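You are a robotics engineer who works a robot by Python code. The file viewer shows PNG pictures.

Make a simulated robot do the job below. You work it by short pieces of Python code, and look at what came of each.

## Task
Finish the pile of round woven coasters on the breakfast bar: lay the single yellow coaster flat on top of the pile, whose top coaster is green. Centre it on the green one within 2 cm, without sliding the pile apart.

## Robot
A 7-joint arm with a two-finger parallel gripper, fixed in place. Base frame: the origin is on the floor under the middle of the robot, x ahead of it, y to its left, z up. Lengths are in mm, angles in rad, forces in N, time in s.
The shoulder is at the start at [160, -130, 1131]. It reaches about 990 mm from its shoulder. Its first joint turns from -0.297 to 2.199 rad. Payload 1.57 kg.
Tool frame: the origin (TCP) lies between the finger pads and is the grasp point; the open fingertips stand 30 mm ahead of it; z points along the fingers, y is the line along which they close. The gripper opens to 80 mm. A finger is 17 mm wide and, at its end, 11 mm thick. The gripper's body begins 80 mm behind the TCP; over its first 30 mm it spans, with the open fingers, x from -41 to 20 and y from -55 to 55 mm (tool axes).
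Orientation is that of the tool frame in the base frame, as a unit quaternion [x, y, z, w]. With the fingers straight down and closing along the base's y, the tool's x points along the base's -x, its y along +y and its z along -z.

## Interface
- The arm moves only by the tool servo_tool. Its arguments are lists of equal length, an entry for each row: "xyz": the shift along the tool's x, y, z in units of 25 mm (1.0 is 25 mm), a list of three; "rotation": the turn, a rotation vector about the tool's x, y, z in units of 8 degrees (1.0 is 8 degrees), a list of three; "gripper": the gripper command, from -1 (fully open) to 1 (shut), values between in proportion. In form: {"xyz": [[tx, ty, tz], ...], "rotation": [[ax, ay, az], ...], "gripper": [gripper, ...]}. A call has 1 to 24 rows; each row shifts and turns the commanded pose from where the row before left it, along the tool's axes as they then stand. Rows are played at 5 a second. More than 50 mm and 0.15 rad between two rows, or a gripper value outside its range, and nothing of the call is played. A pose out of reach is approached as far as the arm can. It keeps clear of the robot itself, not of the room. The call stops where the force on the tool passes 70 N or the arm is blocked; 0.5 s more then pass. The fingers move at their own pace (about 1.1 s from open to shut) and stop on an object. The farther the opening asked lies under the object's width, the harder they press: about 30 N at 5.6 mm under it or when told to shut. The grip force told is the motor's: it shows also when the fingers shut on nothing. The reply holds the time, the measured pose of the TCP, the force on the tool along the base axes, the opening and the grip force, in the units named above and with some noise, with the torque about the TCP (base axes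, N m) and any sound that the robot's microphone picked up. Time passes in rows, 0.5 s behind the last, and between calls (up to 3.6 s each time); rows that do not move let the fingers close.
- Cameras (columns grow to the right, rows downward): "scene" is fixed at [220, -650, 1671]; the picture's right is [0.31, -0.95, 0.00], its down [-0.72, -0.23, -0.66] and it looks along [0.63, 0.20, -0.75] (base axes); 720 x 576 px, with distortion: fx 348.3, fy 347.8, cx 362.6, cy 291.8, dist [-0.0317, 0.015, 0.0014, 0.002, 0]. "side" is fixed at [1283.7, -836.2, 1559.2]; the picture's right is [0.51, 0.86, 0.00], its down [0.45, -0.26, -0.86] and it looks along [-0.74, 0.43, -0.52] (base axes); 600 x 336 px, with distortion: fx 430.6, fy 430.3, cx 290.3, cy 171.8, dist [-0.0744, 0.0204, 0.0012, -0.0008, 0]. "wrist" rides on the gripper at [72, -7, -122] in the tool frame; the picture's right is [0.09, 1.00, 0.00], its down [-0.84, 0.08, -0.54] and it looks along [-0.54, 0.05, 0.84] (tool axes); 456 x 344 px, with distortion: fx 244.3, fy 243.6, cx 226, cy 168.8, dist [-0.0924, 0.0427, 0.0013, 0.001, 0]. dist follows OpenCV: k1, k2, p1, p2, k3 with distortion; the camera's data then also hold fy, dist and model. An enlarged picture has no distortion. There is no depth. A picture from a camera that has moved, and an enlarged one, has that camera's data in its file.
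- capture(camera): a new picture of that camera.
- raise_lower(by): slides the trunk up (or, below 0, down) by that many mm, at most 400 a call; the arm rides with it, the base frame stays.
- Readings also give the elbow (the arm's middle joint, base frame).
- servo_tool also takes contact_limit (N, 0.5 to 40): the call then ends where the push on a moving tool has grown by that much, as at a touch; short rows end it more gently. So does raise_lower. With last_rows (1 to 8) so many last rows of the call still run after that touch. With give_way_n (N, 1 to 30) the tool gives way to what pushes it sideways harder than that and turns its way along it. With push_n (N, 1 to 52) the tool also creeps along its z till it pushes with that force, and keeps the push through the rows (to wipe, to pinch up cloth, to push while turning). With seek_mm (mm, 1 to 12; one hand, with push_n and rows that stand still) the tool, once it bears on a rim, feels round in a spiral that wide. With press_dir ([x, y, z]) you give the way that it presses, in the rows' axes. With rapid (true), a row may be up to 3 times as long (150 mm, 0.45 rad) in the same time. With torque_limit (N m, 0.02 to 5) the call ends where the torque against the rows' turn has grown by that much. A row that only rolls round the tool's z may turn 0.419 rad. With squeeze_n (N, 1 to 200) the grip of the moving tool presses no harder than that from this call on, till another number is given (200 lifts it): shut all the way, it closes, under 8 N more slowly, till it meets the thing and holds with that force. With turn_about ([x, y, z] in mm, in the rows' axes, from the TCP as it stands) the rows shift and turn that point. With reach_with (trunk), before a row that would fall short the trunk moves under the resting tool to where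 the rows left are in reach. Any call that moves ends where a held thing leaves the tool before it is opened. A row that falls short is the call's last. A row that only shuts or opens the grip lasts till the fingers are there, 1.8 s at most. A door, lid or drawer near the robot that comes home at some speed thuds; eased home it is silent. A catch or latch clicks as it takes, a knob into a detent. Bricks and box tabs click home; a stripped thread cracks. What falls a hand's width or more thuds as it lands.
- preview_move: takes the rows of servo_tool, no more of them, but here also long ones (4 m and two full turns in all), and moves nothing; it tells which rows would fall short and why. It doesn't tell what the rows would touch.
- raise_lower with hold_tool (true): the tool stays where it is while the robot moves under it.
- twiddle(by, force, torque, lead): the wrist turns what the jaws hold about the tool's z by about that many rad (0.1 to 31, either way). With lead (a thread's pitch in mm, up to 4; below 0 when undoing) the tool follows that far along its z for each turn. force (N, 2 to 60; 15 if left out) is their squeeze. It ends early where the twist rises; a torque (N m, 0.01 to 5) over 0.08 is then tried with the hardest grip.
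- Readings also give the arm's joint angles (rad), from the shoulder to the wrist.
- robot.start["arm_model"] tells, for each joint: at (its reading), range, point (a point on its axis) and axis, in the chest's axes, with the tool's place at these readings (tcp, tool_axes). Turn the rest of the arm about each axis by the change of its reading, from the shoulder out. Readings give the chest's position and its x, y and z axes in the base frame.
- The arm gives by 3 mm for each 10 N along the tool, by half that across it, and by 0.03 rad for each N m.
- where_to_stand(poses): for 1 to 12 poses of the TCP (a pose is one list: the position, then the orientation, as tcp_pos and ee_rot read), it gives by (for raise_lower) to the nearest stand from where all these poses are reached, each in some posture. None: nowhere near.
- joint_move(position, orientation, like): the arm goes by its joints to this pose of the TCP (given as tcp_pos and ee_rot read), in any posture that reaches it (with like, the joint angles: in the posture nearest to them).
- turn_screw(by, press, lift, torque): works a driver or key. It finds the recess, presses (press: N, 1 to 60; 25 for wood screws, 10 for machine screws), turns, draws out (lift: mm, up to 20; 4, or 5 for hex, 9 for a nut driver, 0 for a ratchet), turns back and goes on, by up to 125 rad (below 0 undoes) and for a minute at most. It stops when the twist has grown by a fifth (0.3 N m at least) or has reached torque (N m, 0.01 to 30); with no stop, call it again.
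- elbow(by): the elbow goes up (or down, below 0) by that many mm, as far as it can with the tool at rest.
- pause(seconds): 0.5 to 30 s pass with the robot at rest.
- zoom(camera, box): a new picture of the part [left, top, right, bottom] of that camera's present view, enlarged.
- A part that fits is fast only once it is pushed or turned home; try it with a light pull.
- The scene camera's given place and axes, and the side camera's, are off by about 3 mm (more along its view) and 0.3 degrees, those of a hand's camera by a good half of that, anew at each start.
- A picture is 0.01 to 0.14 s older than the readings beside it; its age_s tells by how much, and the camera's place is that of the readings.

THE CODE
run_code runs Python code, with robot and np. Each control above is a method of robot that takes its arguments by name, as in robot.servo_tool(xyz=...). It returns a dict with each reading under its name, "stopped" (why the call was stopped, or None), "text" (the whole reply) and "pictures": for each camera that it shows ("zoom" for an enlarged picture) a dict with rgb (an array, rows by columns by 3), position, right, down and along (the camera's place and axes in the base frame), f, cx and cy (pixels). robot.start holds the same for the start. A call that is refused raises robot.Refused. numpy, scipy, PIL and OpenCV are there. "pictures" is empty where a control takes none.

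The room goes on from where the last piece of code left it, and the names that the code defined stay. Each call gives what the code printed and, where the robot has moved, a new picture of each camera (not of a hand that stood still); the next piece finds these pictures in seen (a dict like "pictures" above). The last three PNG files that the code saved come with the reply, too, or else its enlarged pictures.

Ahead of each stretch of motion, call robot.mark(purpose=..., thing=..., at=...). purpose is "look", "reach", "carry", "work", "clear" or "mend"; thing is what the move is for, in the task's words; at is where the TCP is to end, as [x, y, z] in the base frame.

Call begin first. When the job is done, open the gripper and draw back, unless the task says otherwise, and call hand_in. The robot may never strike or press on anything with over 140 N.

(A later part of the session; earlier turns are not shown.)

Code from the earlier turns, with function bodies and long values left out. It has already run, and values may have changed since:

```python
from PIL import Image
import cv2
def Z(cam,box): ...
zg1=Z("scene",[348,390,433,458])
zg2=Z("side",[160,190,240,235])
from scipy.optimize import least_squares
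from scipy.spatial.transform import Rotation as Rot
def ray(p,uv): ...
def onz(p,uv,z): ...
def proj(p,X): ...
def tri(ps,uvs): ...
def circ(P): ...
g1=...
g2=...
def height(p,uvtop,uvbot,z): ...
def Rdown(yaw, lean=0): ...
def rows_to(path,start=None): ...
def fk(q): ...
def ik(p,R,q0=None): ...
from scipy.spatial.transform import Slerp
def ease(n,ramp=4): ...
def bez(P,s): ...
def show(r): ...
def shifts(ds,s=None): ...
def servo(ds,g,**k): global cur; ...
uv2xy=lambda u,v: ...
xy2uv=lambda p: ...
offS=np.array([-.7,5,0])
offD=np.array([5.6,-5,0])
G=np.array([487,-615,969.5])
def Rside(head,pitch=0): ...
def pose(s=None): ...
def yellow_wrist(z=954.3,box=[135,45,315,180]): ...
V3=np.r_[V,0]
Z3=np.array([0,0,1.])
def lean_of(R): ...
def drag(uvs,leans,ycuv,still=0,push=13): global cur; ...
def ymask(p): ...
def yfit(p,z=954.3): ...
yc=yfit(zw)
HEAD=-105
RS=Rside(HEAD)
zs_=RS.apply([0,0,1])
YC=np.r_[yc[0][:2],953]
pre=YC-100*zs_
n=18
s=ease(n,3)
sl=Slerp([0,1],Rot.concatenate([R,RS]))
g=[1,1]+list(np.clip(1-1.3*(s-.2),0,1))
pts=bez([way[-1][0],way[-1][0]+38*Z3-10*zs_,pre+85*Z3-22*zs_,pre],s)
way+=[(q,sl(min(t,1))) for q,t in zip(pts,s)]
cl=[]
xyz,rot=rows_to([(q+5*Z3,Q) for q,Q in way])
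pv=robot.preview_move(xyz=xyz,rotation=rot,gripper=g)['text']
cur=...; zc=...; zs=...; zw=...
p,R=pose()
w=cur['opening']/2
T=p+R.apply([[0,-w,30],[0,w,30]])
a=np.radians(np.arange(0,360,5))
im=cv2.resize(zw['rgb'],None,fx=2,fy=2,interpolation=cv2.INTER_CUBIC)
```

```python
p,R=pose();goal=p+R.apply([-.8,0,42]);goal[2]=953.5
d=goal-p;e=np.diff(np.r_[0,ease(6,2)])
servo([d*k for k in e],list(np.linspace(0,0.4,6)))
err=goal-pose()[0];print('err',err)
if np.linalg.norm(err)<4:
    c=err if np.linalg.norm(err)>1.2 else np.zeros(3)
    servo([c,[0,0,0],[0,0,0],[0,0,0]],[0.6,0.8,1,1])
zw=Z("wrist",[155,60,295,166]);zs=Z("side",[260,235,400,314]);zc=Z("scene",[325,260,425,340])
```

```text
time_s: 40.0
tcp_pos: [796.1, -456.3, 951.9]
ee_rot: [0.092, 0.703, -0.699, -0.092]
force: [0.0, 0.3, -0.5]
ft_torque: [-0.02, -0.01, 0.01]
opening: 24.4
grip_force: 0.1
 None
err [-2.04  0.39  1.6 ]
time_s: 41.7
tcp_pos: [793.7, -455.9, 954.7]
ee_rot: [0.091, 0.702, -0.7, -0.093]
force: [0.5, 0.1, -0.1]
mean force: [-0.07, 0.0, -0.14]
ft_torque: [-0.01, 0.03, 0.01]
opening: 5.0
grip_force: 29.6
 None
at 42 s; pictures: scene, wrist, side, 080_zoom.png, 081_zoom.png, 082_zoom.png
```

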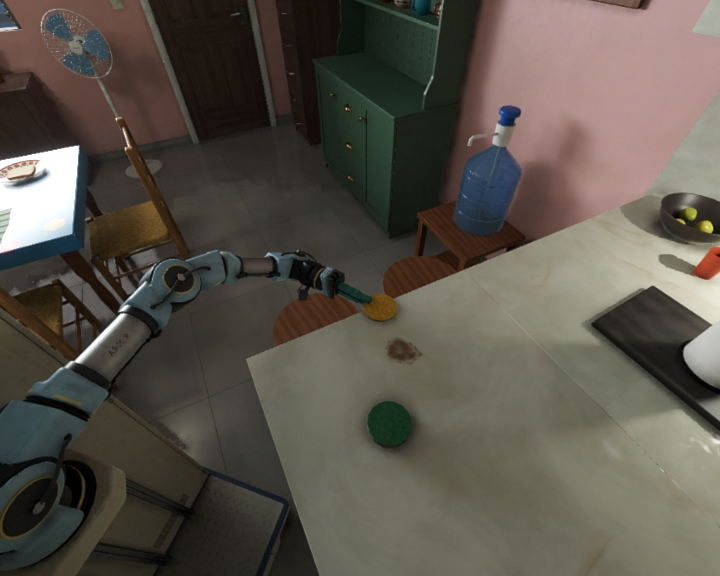

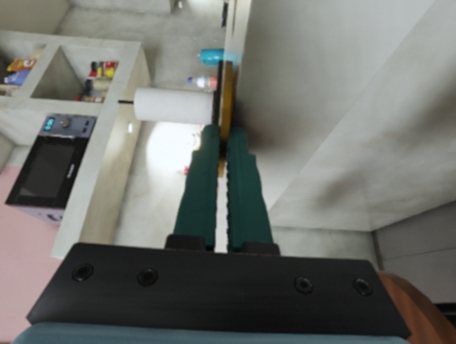

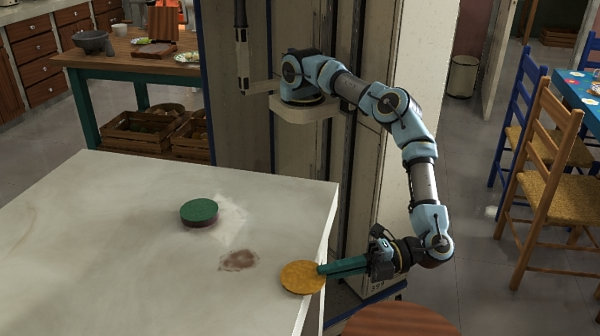

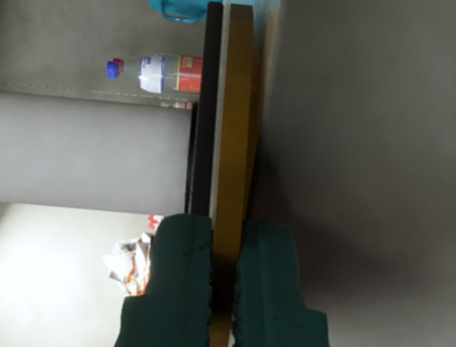

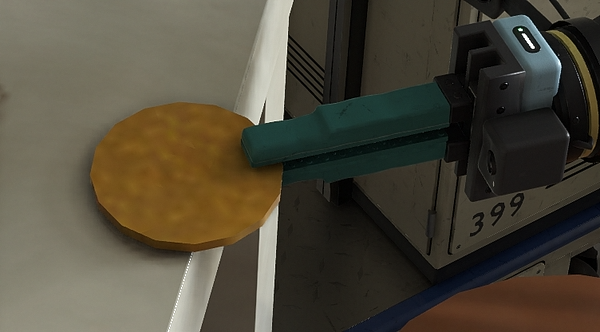

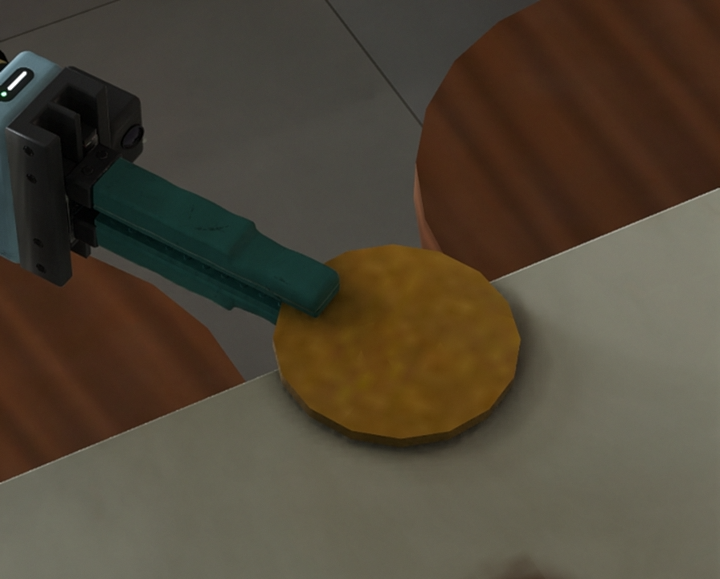

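```python
p,R=pose()
tipS=onz(zc,[(328,304)],957)[0];ycS=circ(onz(zc,[(395,244),(440,249),(479,264),(507,290),(521,342),(512,376),(487,406),(449,428),(403,438),(356,432),(315,412),(286,381),(274,345),(350,251)],957))
print(ycS,R.inv().apply(np.r_[ycS[0][:2],957]-tipS))
FE=np.array([0,2.5,104.5]);TH=35;RP=Rside(HEAD,TH);hd=Rside(HEAD).apply([0,0,1])
f0=p+R.apply(FE);f1=np.r_[G[:2],970]+41*hd;fh=f1+16*Z3
n=16;s=ease(n,4)
pts=bez([f0,f0+70*Z3,fh+45*Z3+[25,8,0],fh],s)
sl=Slerp([0,1],Rot.concatenate([R,RP]))
way=[(q-sl(min(t,1)).apply(FE),sl(min(t,1))) for q,t in zip(pts,s)]
print(pts)
xyz,rot=rows_to(way);pv=robot.preview_move(xyz=xyz,rotation=rot,gripper=[1]*n)['text'];print(pv)
if 'every row' in pv:
    robot.mark(purpose="carry",thing="yellow coaster",at=(f1-RP.apply(FE)).tolist())
    cur=robot.servo_tool(xyz=xyz,rotation=rot,gripper=[1]*n);print(cur['text'],way[-1][0],(RP.inv()*pose()[1]).as_rotvec(degrees=True))
    zw=Z("wrist",[135,30,365,203]);zs=Z("side",[150,170,270,237]);zc=Z("scene",[325,375,435,463])
```

```text
(array([ 779.77, -517.16,   45.46]), np.float64(0.8542575739752464)) [-0.77 -0.07 29.41]
[[ 765.97 -557.11  958.31]
 [ 760.42 -558.98  969.67]
 [ 746.58 -563.67  982.15]
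 [ 724.62 -571.09  993.23]
 [ 701.31 -578.96 1000.78]
 [ 677.46 -587.02 1006.11]
 [ 653.33 -595.17 1009.84]
 [ 629.05 -603.36 1012.24]
 [ 604.68 -611.58 1013.45]
 [ 580.29 -619.8  1013.48]
 [ 555.93 -628.01 1012.23]
 [ 531.68 -636.16 1009.41]
 [ 507.77 -644.18 1004.31]
 [ 490.54 -649.94  997.85]
 [ 480.29 -653.33  990.93]
 [ 476.39 -654.6   986.  ]]
every row is in reach
time_s: 45.8
tcp_pos: [496.5, -574.5, 1046.9]
ee_rot: [0.116, 0.88, -0.457, -0.057]
force: [0.5, 0.4, -0.4]
ft_torque: [0.04, -0.01, -0.03]
opening: 5.0
grip_force: 29.4
joint angles: [0.087, 0.646, -0.663, 2.03, -1.215, 0.55, 0.747]
elbow: [424.6, -177.0, 1434.2]
joints allow a turn about the tool's z of: [3.316, -3.84]
trunk travel left (down, up): [-706.0, 84.0]
chest position: [160.1, -0.2, 1130.8]
chest axes: [[1.0, -0.0001, -0.0005], [0.0001, 1.0, 0.0001], [0.0005, -0.0001, 1.0]] [ 498.17 -573.3  1047.99] [-0.16 -0.31  0.18]
at 46 s; pictures: scene, wrist, side, 086_zoom.png, 087_zoom.png, 088_zoom.png
```

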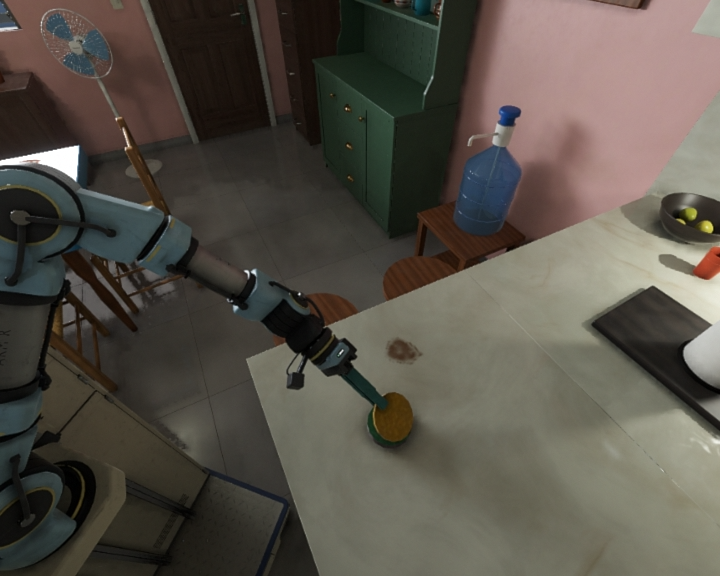

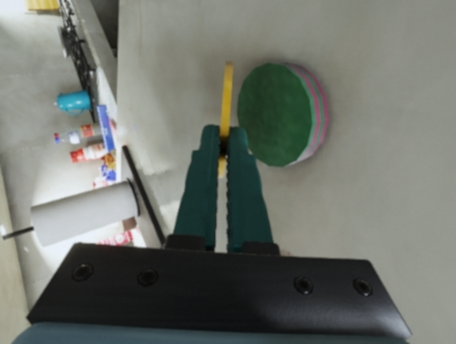

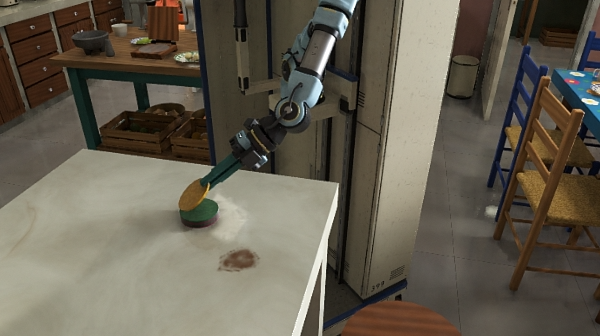

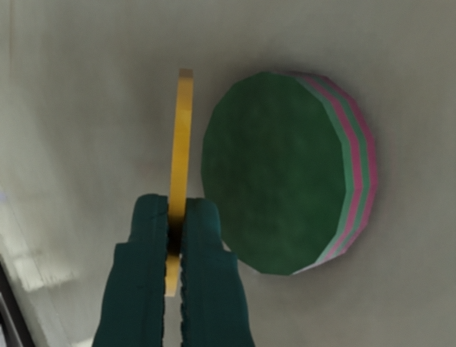

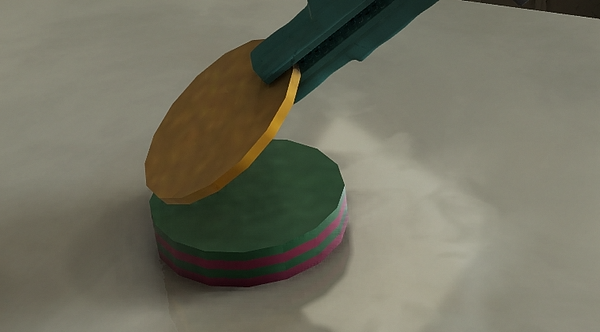

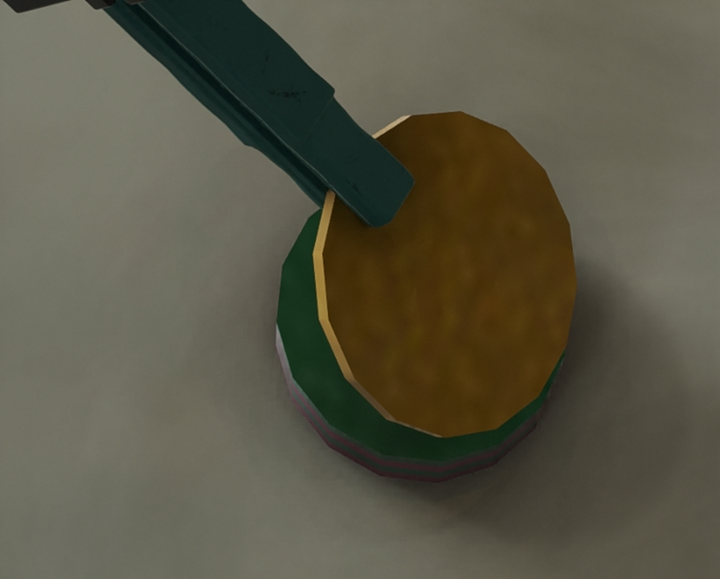

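```python
p,R=pose();nrm=R.apply([0,1,0])
a1=[(411,116),(460,111),(507,130),(545,170),(570,225),(576,286),(565,346),(536,397),(492,429),(443,436),(394,417),(354,376),(329,320),(323,255)]
a2=[(252,40),(225,52),(196,75),(171,104),(153,135),(145,165),(148,187),(162,199),(186,198),(215,183),(244,158),(270,127),(287,94)]
def res(c):
    out=[]
    for cam,a,off in ((zc,a1,offS),(zs,a2,offD)):
        d=ray(cam,a);o=cam['position']+off;t=((c-o)@nrm)/(d@nrm)
        out+=list(np.linalg.norm(o+d*t[:,None]-c,axis=1)-45.2)
    return out
r=least_squares(res,p+R.apply([0,-2.5,59.5]));print(r.x,np.std(r.fun),'in tool',R.inv().apply(r.x-p))
fe=r.x+R.apply([0,5,45]);lat=np.cross(Z3,hd)
print('far edge',fe,'model',p+R.apply(FE),'s,l,h',(fe-G)@hd,(fe-G)@lat,fe[2]-969.5)
gw=[(264,71),(291,78),(320,100),(339,139),(346,188),(337,233),(315,263),(288,275),(260,273),(202,175),(203,139),(215,107),(236,83)]
for z in (967,969.5,972):print(z,circ(onz(zw,gw,z)))
```

```text
[ 483.85 -622.82 1014.15] 1.10845568302432 in tool [ 0.03 -1.98 59.7 ]
far edge [ 475.33 -655.65  984.15] model [ 475.32 -655.78  984.69] s,l,h 42.28436194139061 -0.7560671296256389 14.650380579726288
967 (array([ 489.94, -620.58,   45.92]), np.float64(0.32471136445392257))
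969.5 (array([ 489.35, -618.03,   45.17]), np.float64(0.3194469130198483))
972 (array([ 488.76, -615.49,   44.43]), np.float64(0.3141824615857676))
at 46 s; pictures: none, as the robot has not moved
```

```python
c=-1.5*hd+1.5*lat
servo([-4*Z3+c/2,-4*Z3+c/2,-3*Z3,-2*Z3,-1*Z3],1,contact_limit=2)
p,R=pose();fe=p+R.apply(FE);print('s,l,h',(fe-G)@hd,(fe-G)@lat,fe[2]-970)
zw=Z("wrist",[175,50,335,171]);zs=Z("side",[160,180,250,231])
```

```text
time_s: 47.2
tcp_pos: [499.5, -572.4, 1032.0]
ee_rot: [0.116, 0.88, -0.457, -0.057]
force: [-0.2, 0.3, 0.3]
ft_torque: [0.02, 0.03, 0.02]
opening: 5.0
grip_force: 30.4
 None
s,l,h 39.61427912505226 1.6245164996740835 -0.2134328179096201
at 47 s; pictures: scene, wrist, side, 091_zoom.png, 092_zoom.png
```

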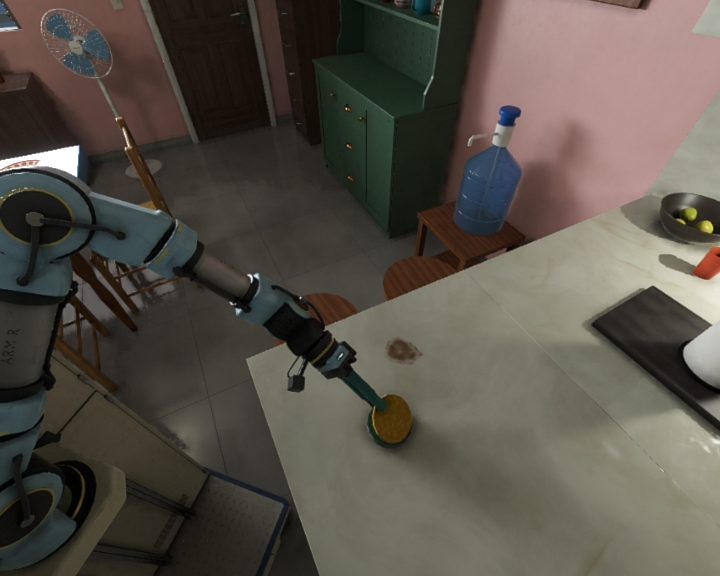

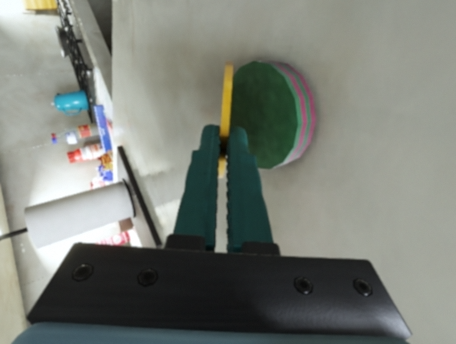

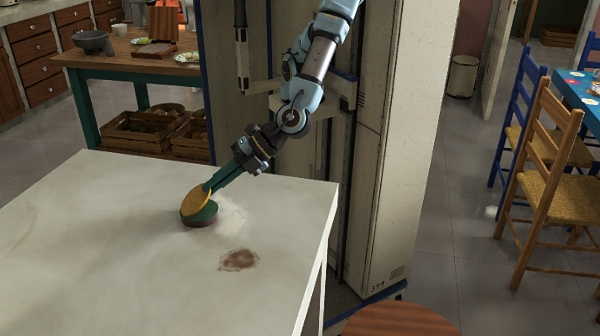

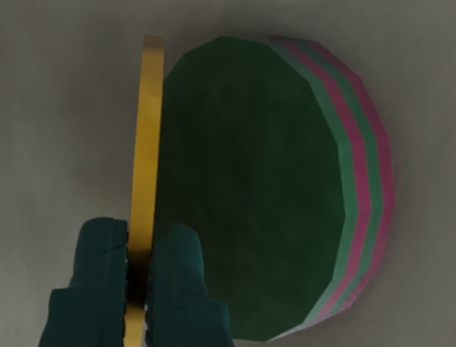

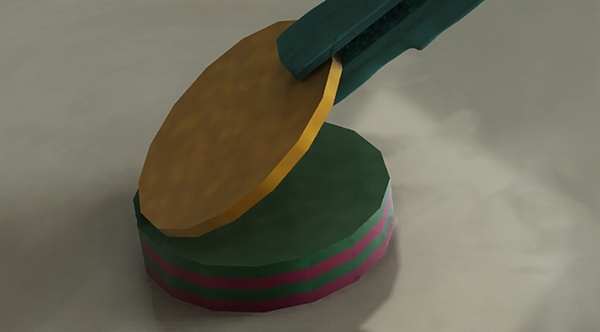

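```python
ops=[9,14,21,29,38,47,56,65,73,80]
servo([[0,0,0]]*len(ops),[1-o/40 for o in ops])
zw=Z("wrist",[175,45,355,181]);zs=Z("side",[160,180,250,231]);zc=Z("scene",[325,375,435,463])
```

```text
time_s: 51.5
tcp_pos: [499.7, -572.1, 1032.0]
ee_rot: [0.114, 0.88, -0.457, -0.059]
force: [-0.1, -0.9, 0.5]
mean force: [0.01, -0.07, 0.0]
ft_torque: [0.0, 0.01, -0.02]
opening: 79.9
grip_force: 0.0
 None
at 52 s; pictures: scene, wrist, side, 095_zoom.png, 096_zoom.png, 097_zoom.png
```

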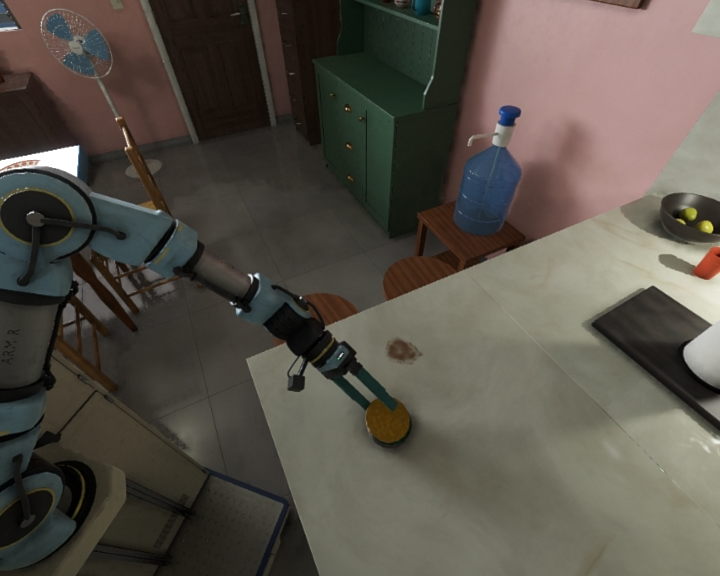

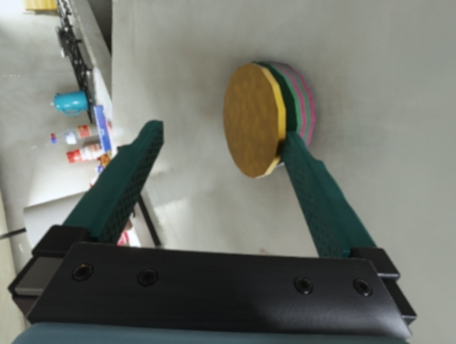

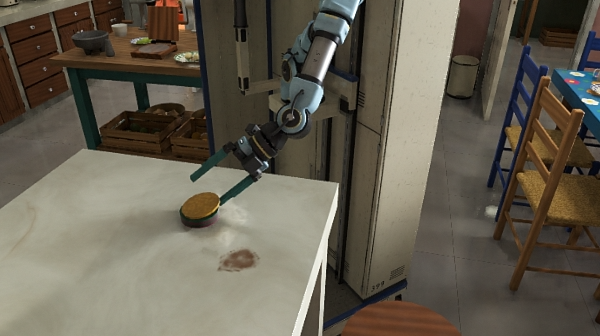

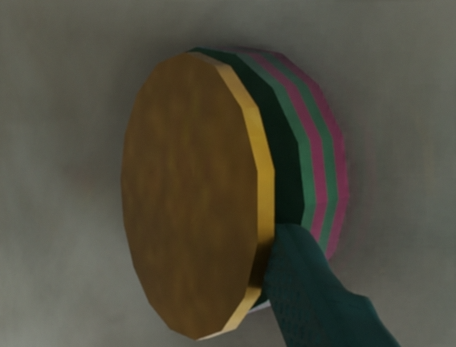

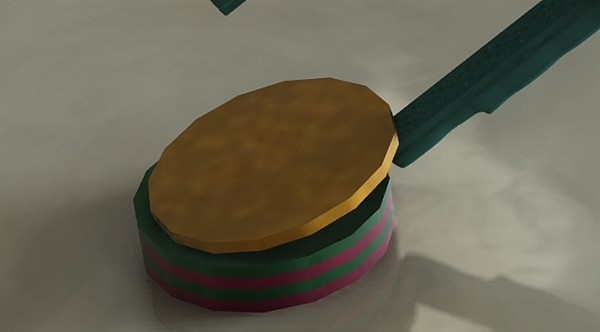

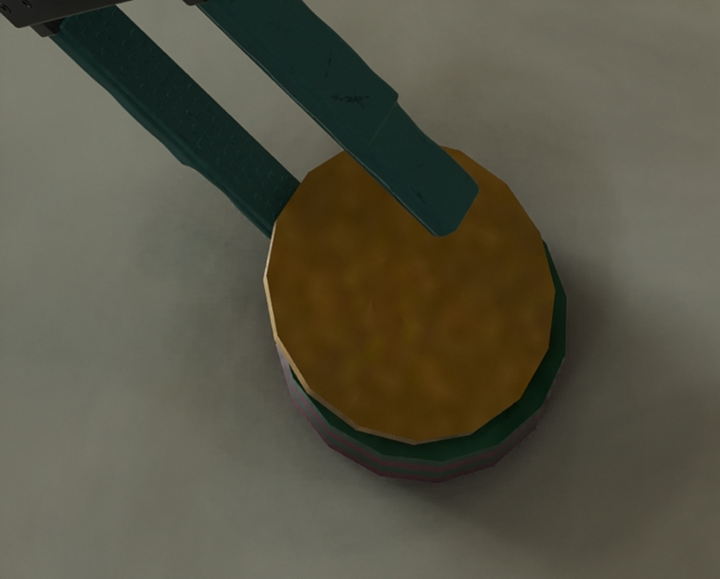

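```python
robot.mark(purpose="clear",thing="yellow coaster",at=(pose()[0]-95*hd+80*Z3).tolist())
servo([-2*hd-.5*Z3,-3*hd-1*Z3,-3*hd-1*Z3,-3*hd-.5*Z3,-2*hd],-1)
zs=Z("side",[160,180,250,231]);zc=Z("scene",[325,375,435,463])
```

```text
time_s: 52.8
tcp_pos: [503.2, -561.3, 1029.6]
ee_rot: [0.114, 0.88, -0.457, -0.059]
force: [0.7, 0.0, -0.1]
ft_torque: [0.01, -0.02, 0.02]
opening: 79.9
grip_force: 0.2
 None
at 53 s; pictures: scene, wrist, side, 100_zoom.png, 101_zoom.png
```

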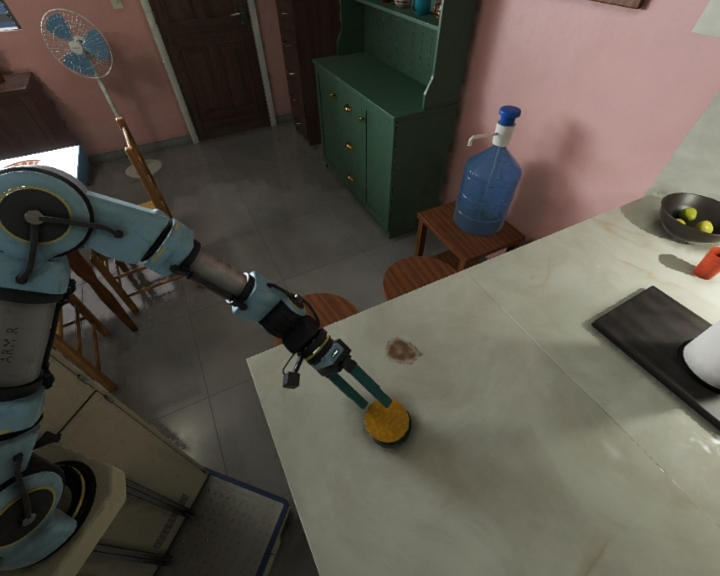

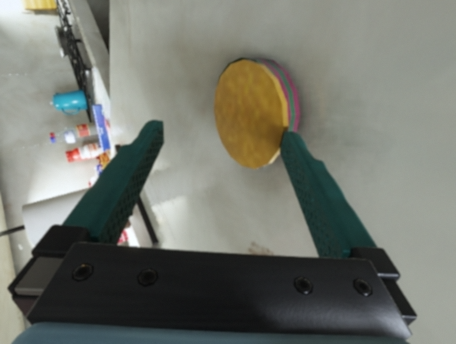

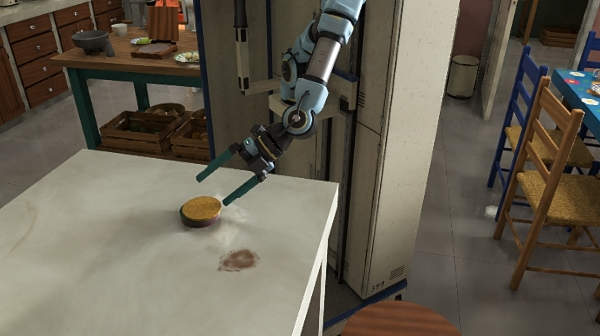

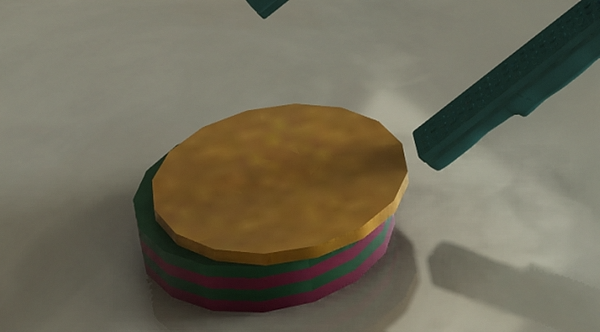

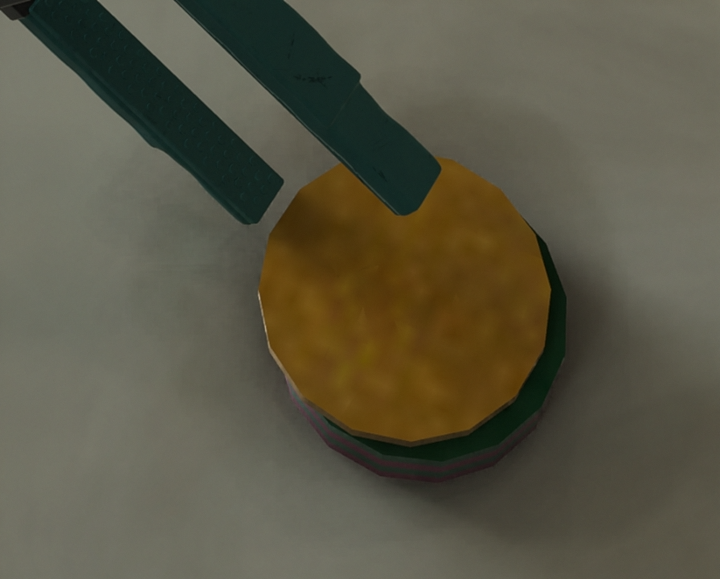

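```python
a1=[(450,160),(499,188),(535,234),(551,290),(543,348),(515,398),(468,431),(411,442),(353,429),(304,395),(271,345),(259,289),(269,234),(298,189)]
a2=[(296,104),(340,107),(378,121),(402,145),(407,173),(394,203),(364,228),(320,247),(270,253),(221,248),(182,232),(158,208),(153,180),(168,153),(201,128),(246,111)]
o1=circ(onz(zc,a1,974.5))[0]-circ(onz(zg1,g1,969.5))[0];o2=circ(onz(zs,a2,974.5))[0]-circ(onz(zg2,g2,969.5))[0]
print(o1,o2,np.linalg.norm(o1[:2]),np.linalg.norm(o2[:2]))
if max(np.linalg.norm(o1[:2]),np.linalg.norm(o2[:2]))<13:
    d=-82*hd+83*Z3;e=np.diff(np.r_[0,ease(7,3)])
    servo([d*k for k in e],-1)
    zs=Z("side",[160,190,240,235]);zc=Z("scene",[348,390,433,458])
```

```text
[ 2.33  6.51 -0.13] [ 2.18  6.64 -0.23] 6.918198198159333 6.989390529083741
time_s: 54.8
tcp_pos: [524.9, -481.9, 1112.8]
ee_rot: [0.114, 0.88, -0.457, -0.059]
force: [0.2, -0.2, -0.5]
ft_torque: [0.0, 0.01, -0.01]
opening: 79.9
grip_force: 0.0
 None
at 55 s; pictures: scene, wrist, side, 104_zoom.png, 105_zoom.png
```

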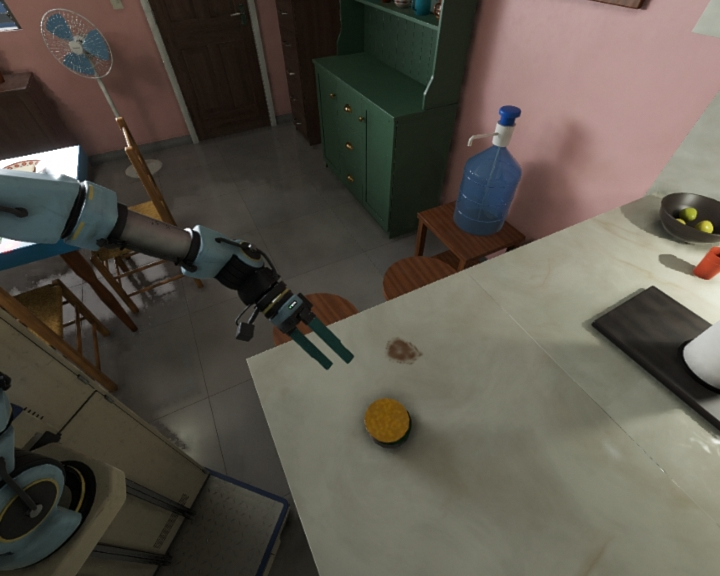

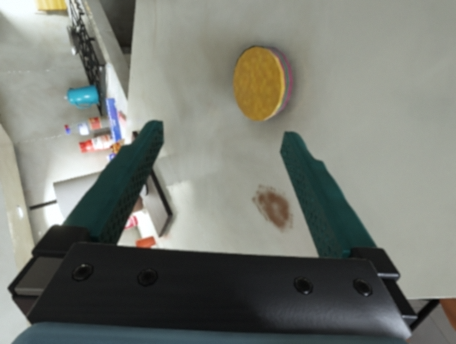

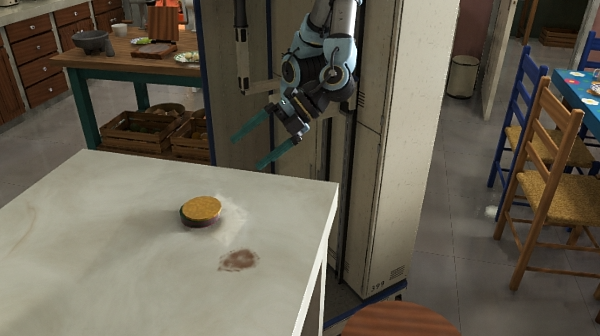

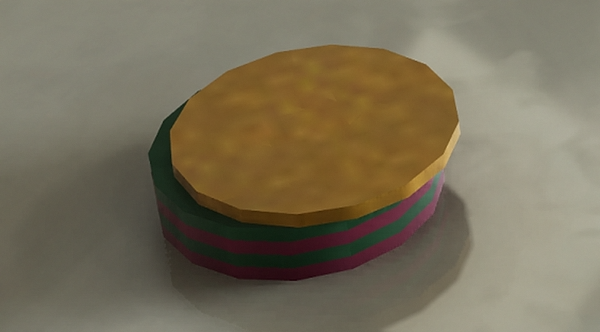

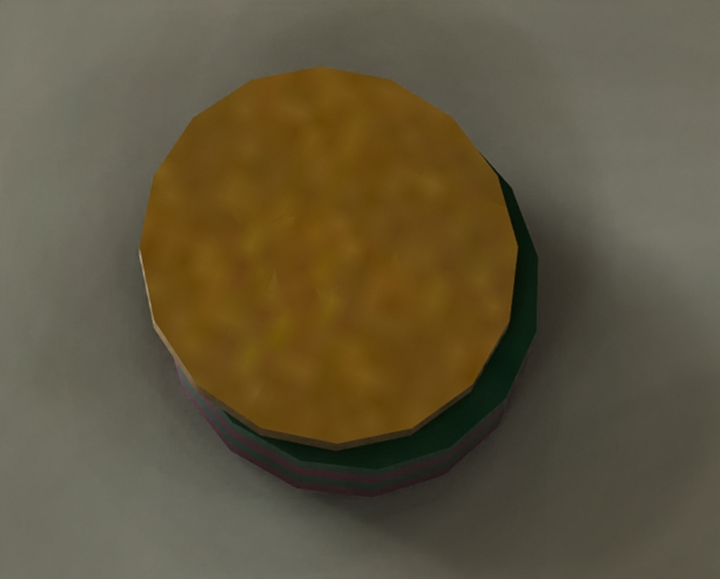

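Request:
hand_in()

```text
Handed in.
```

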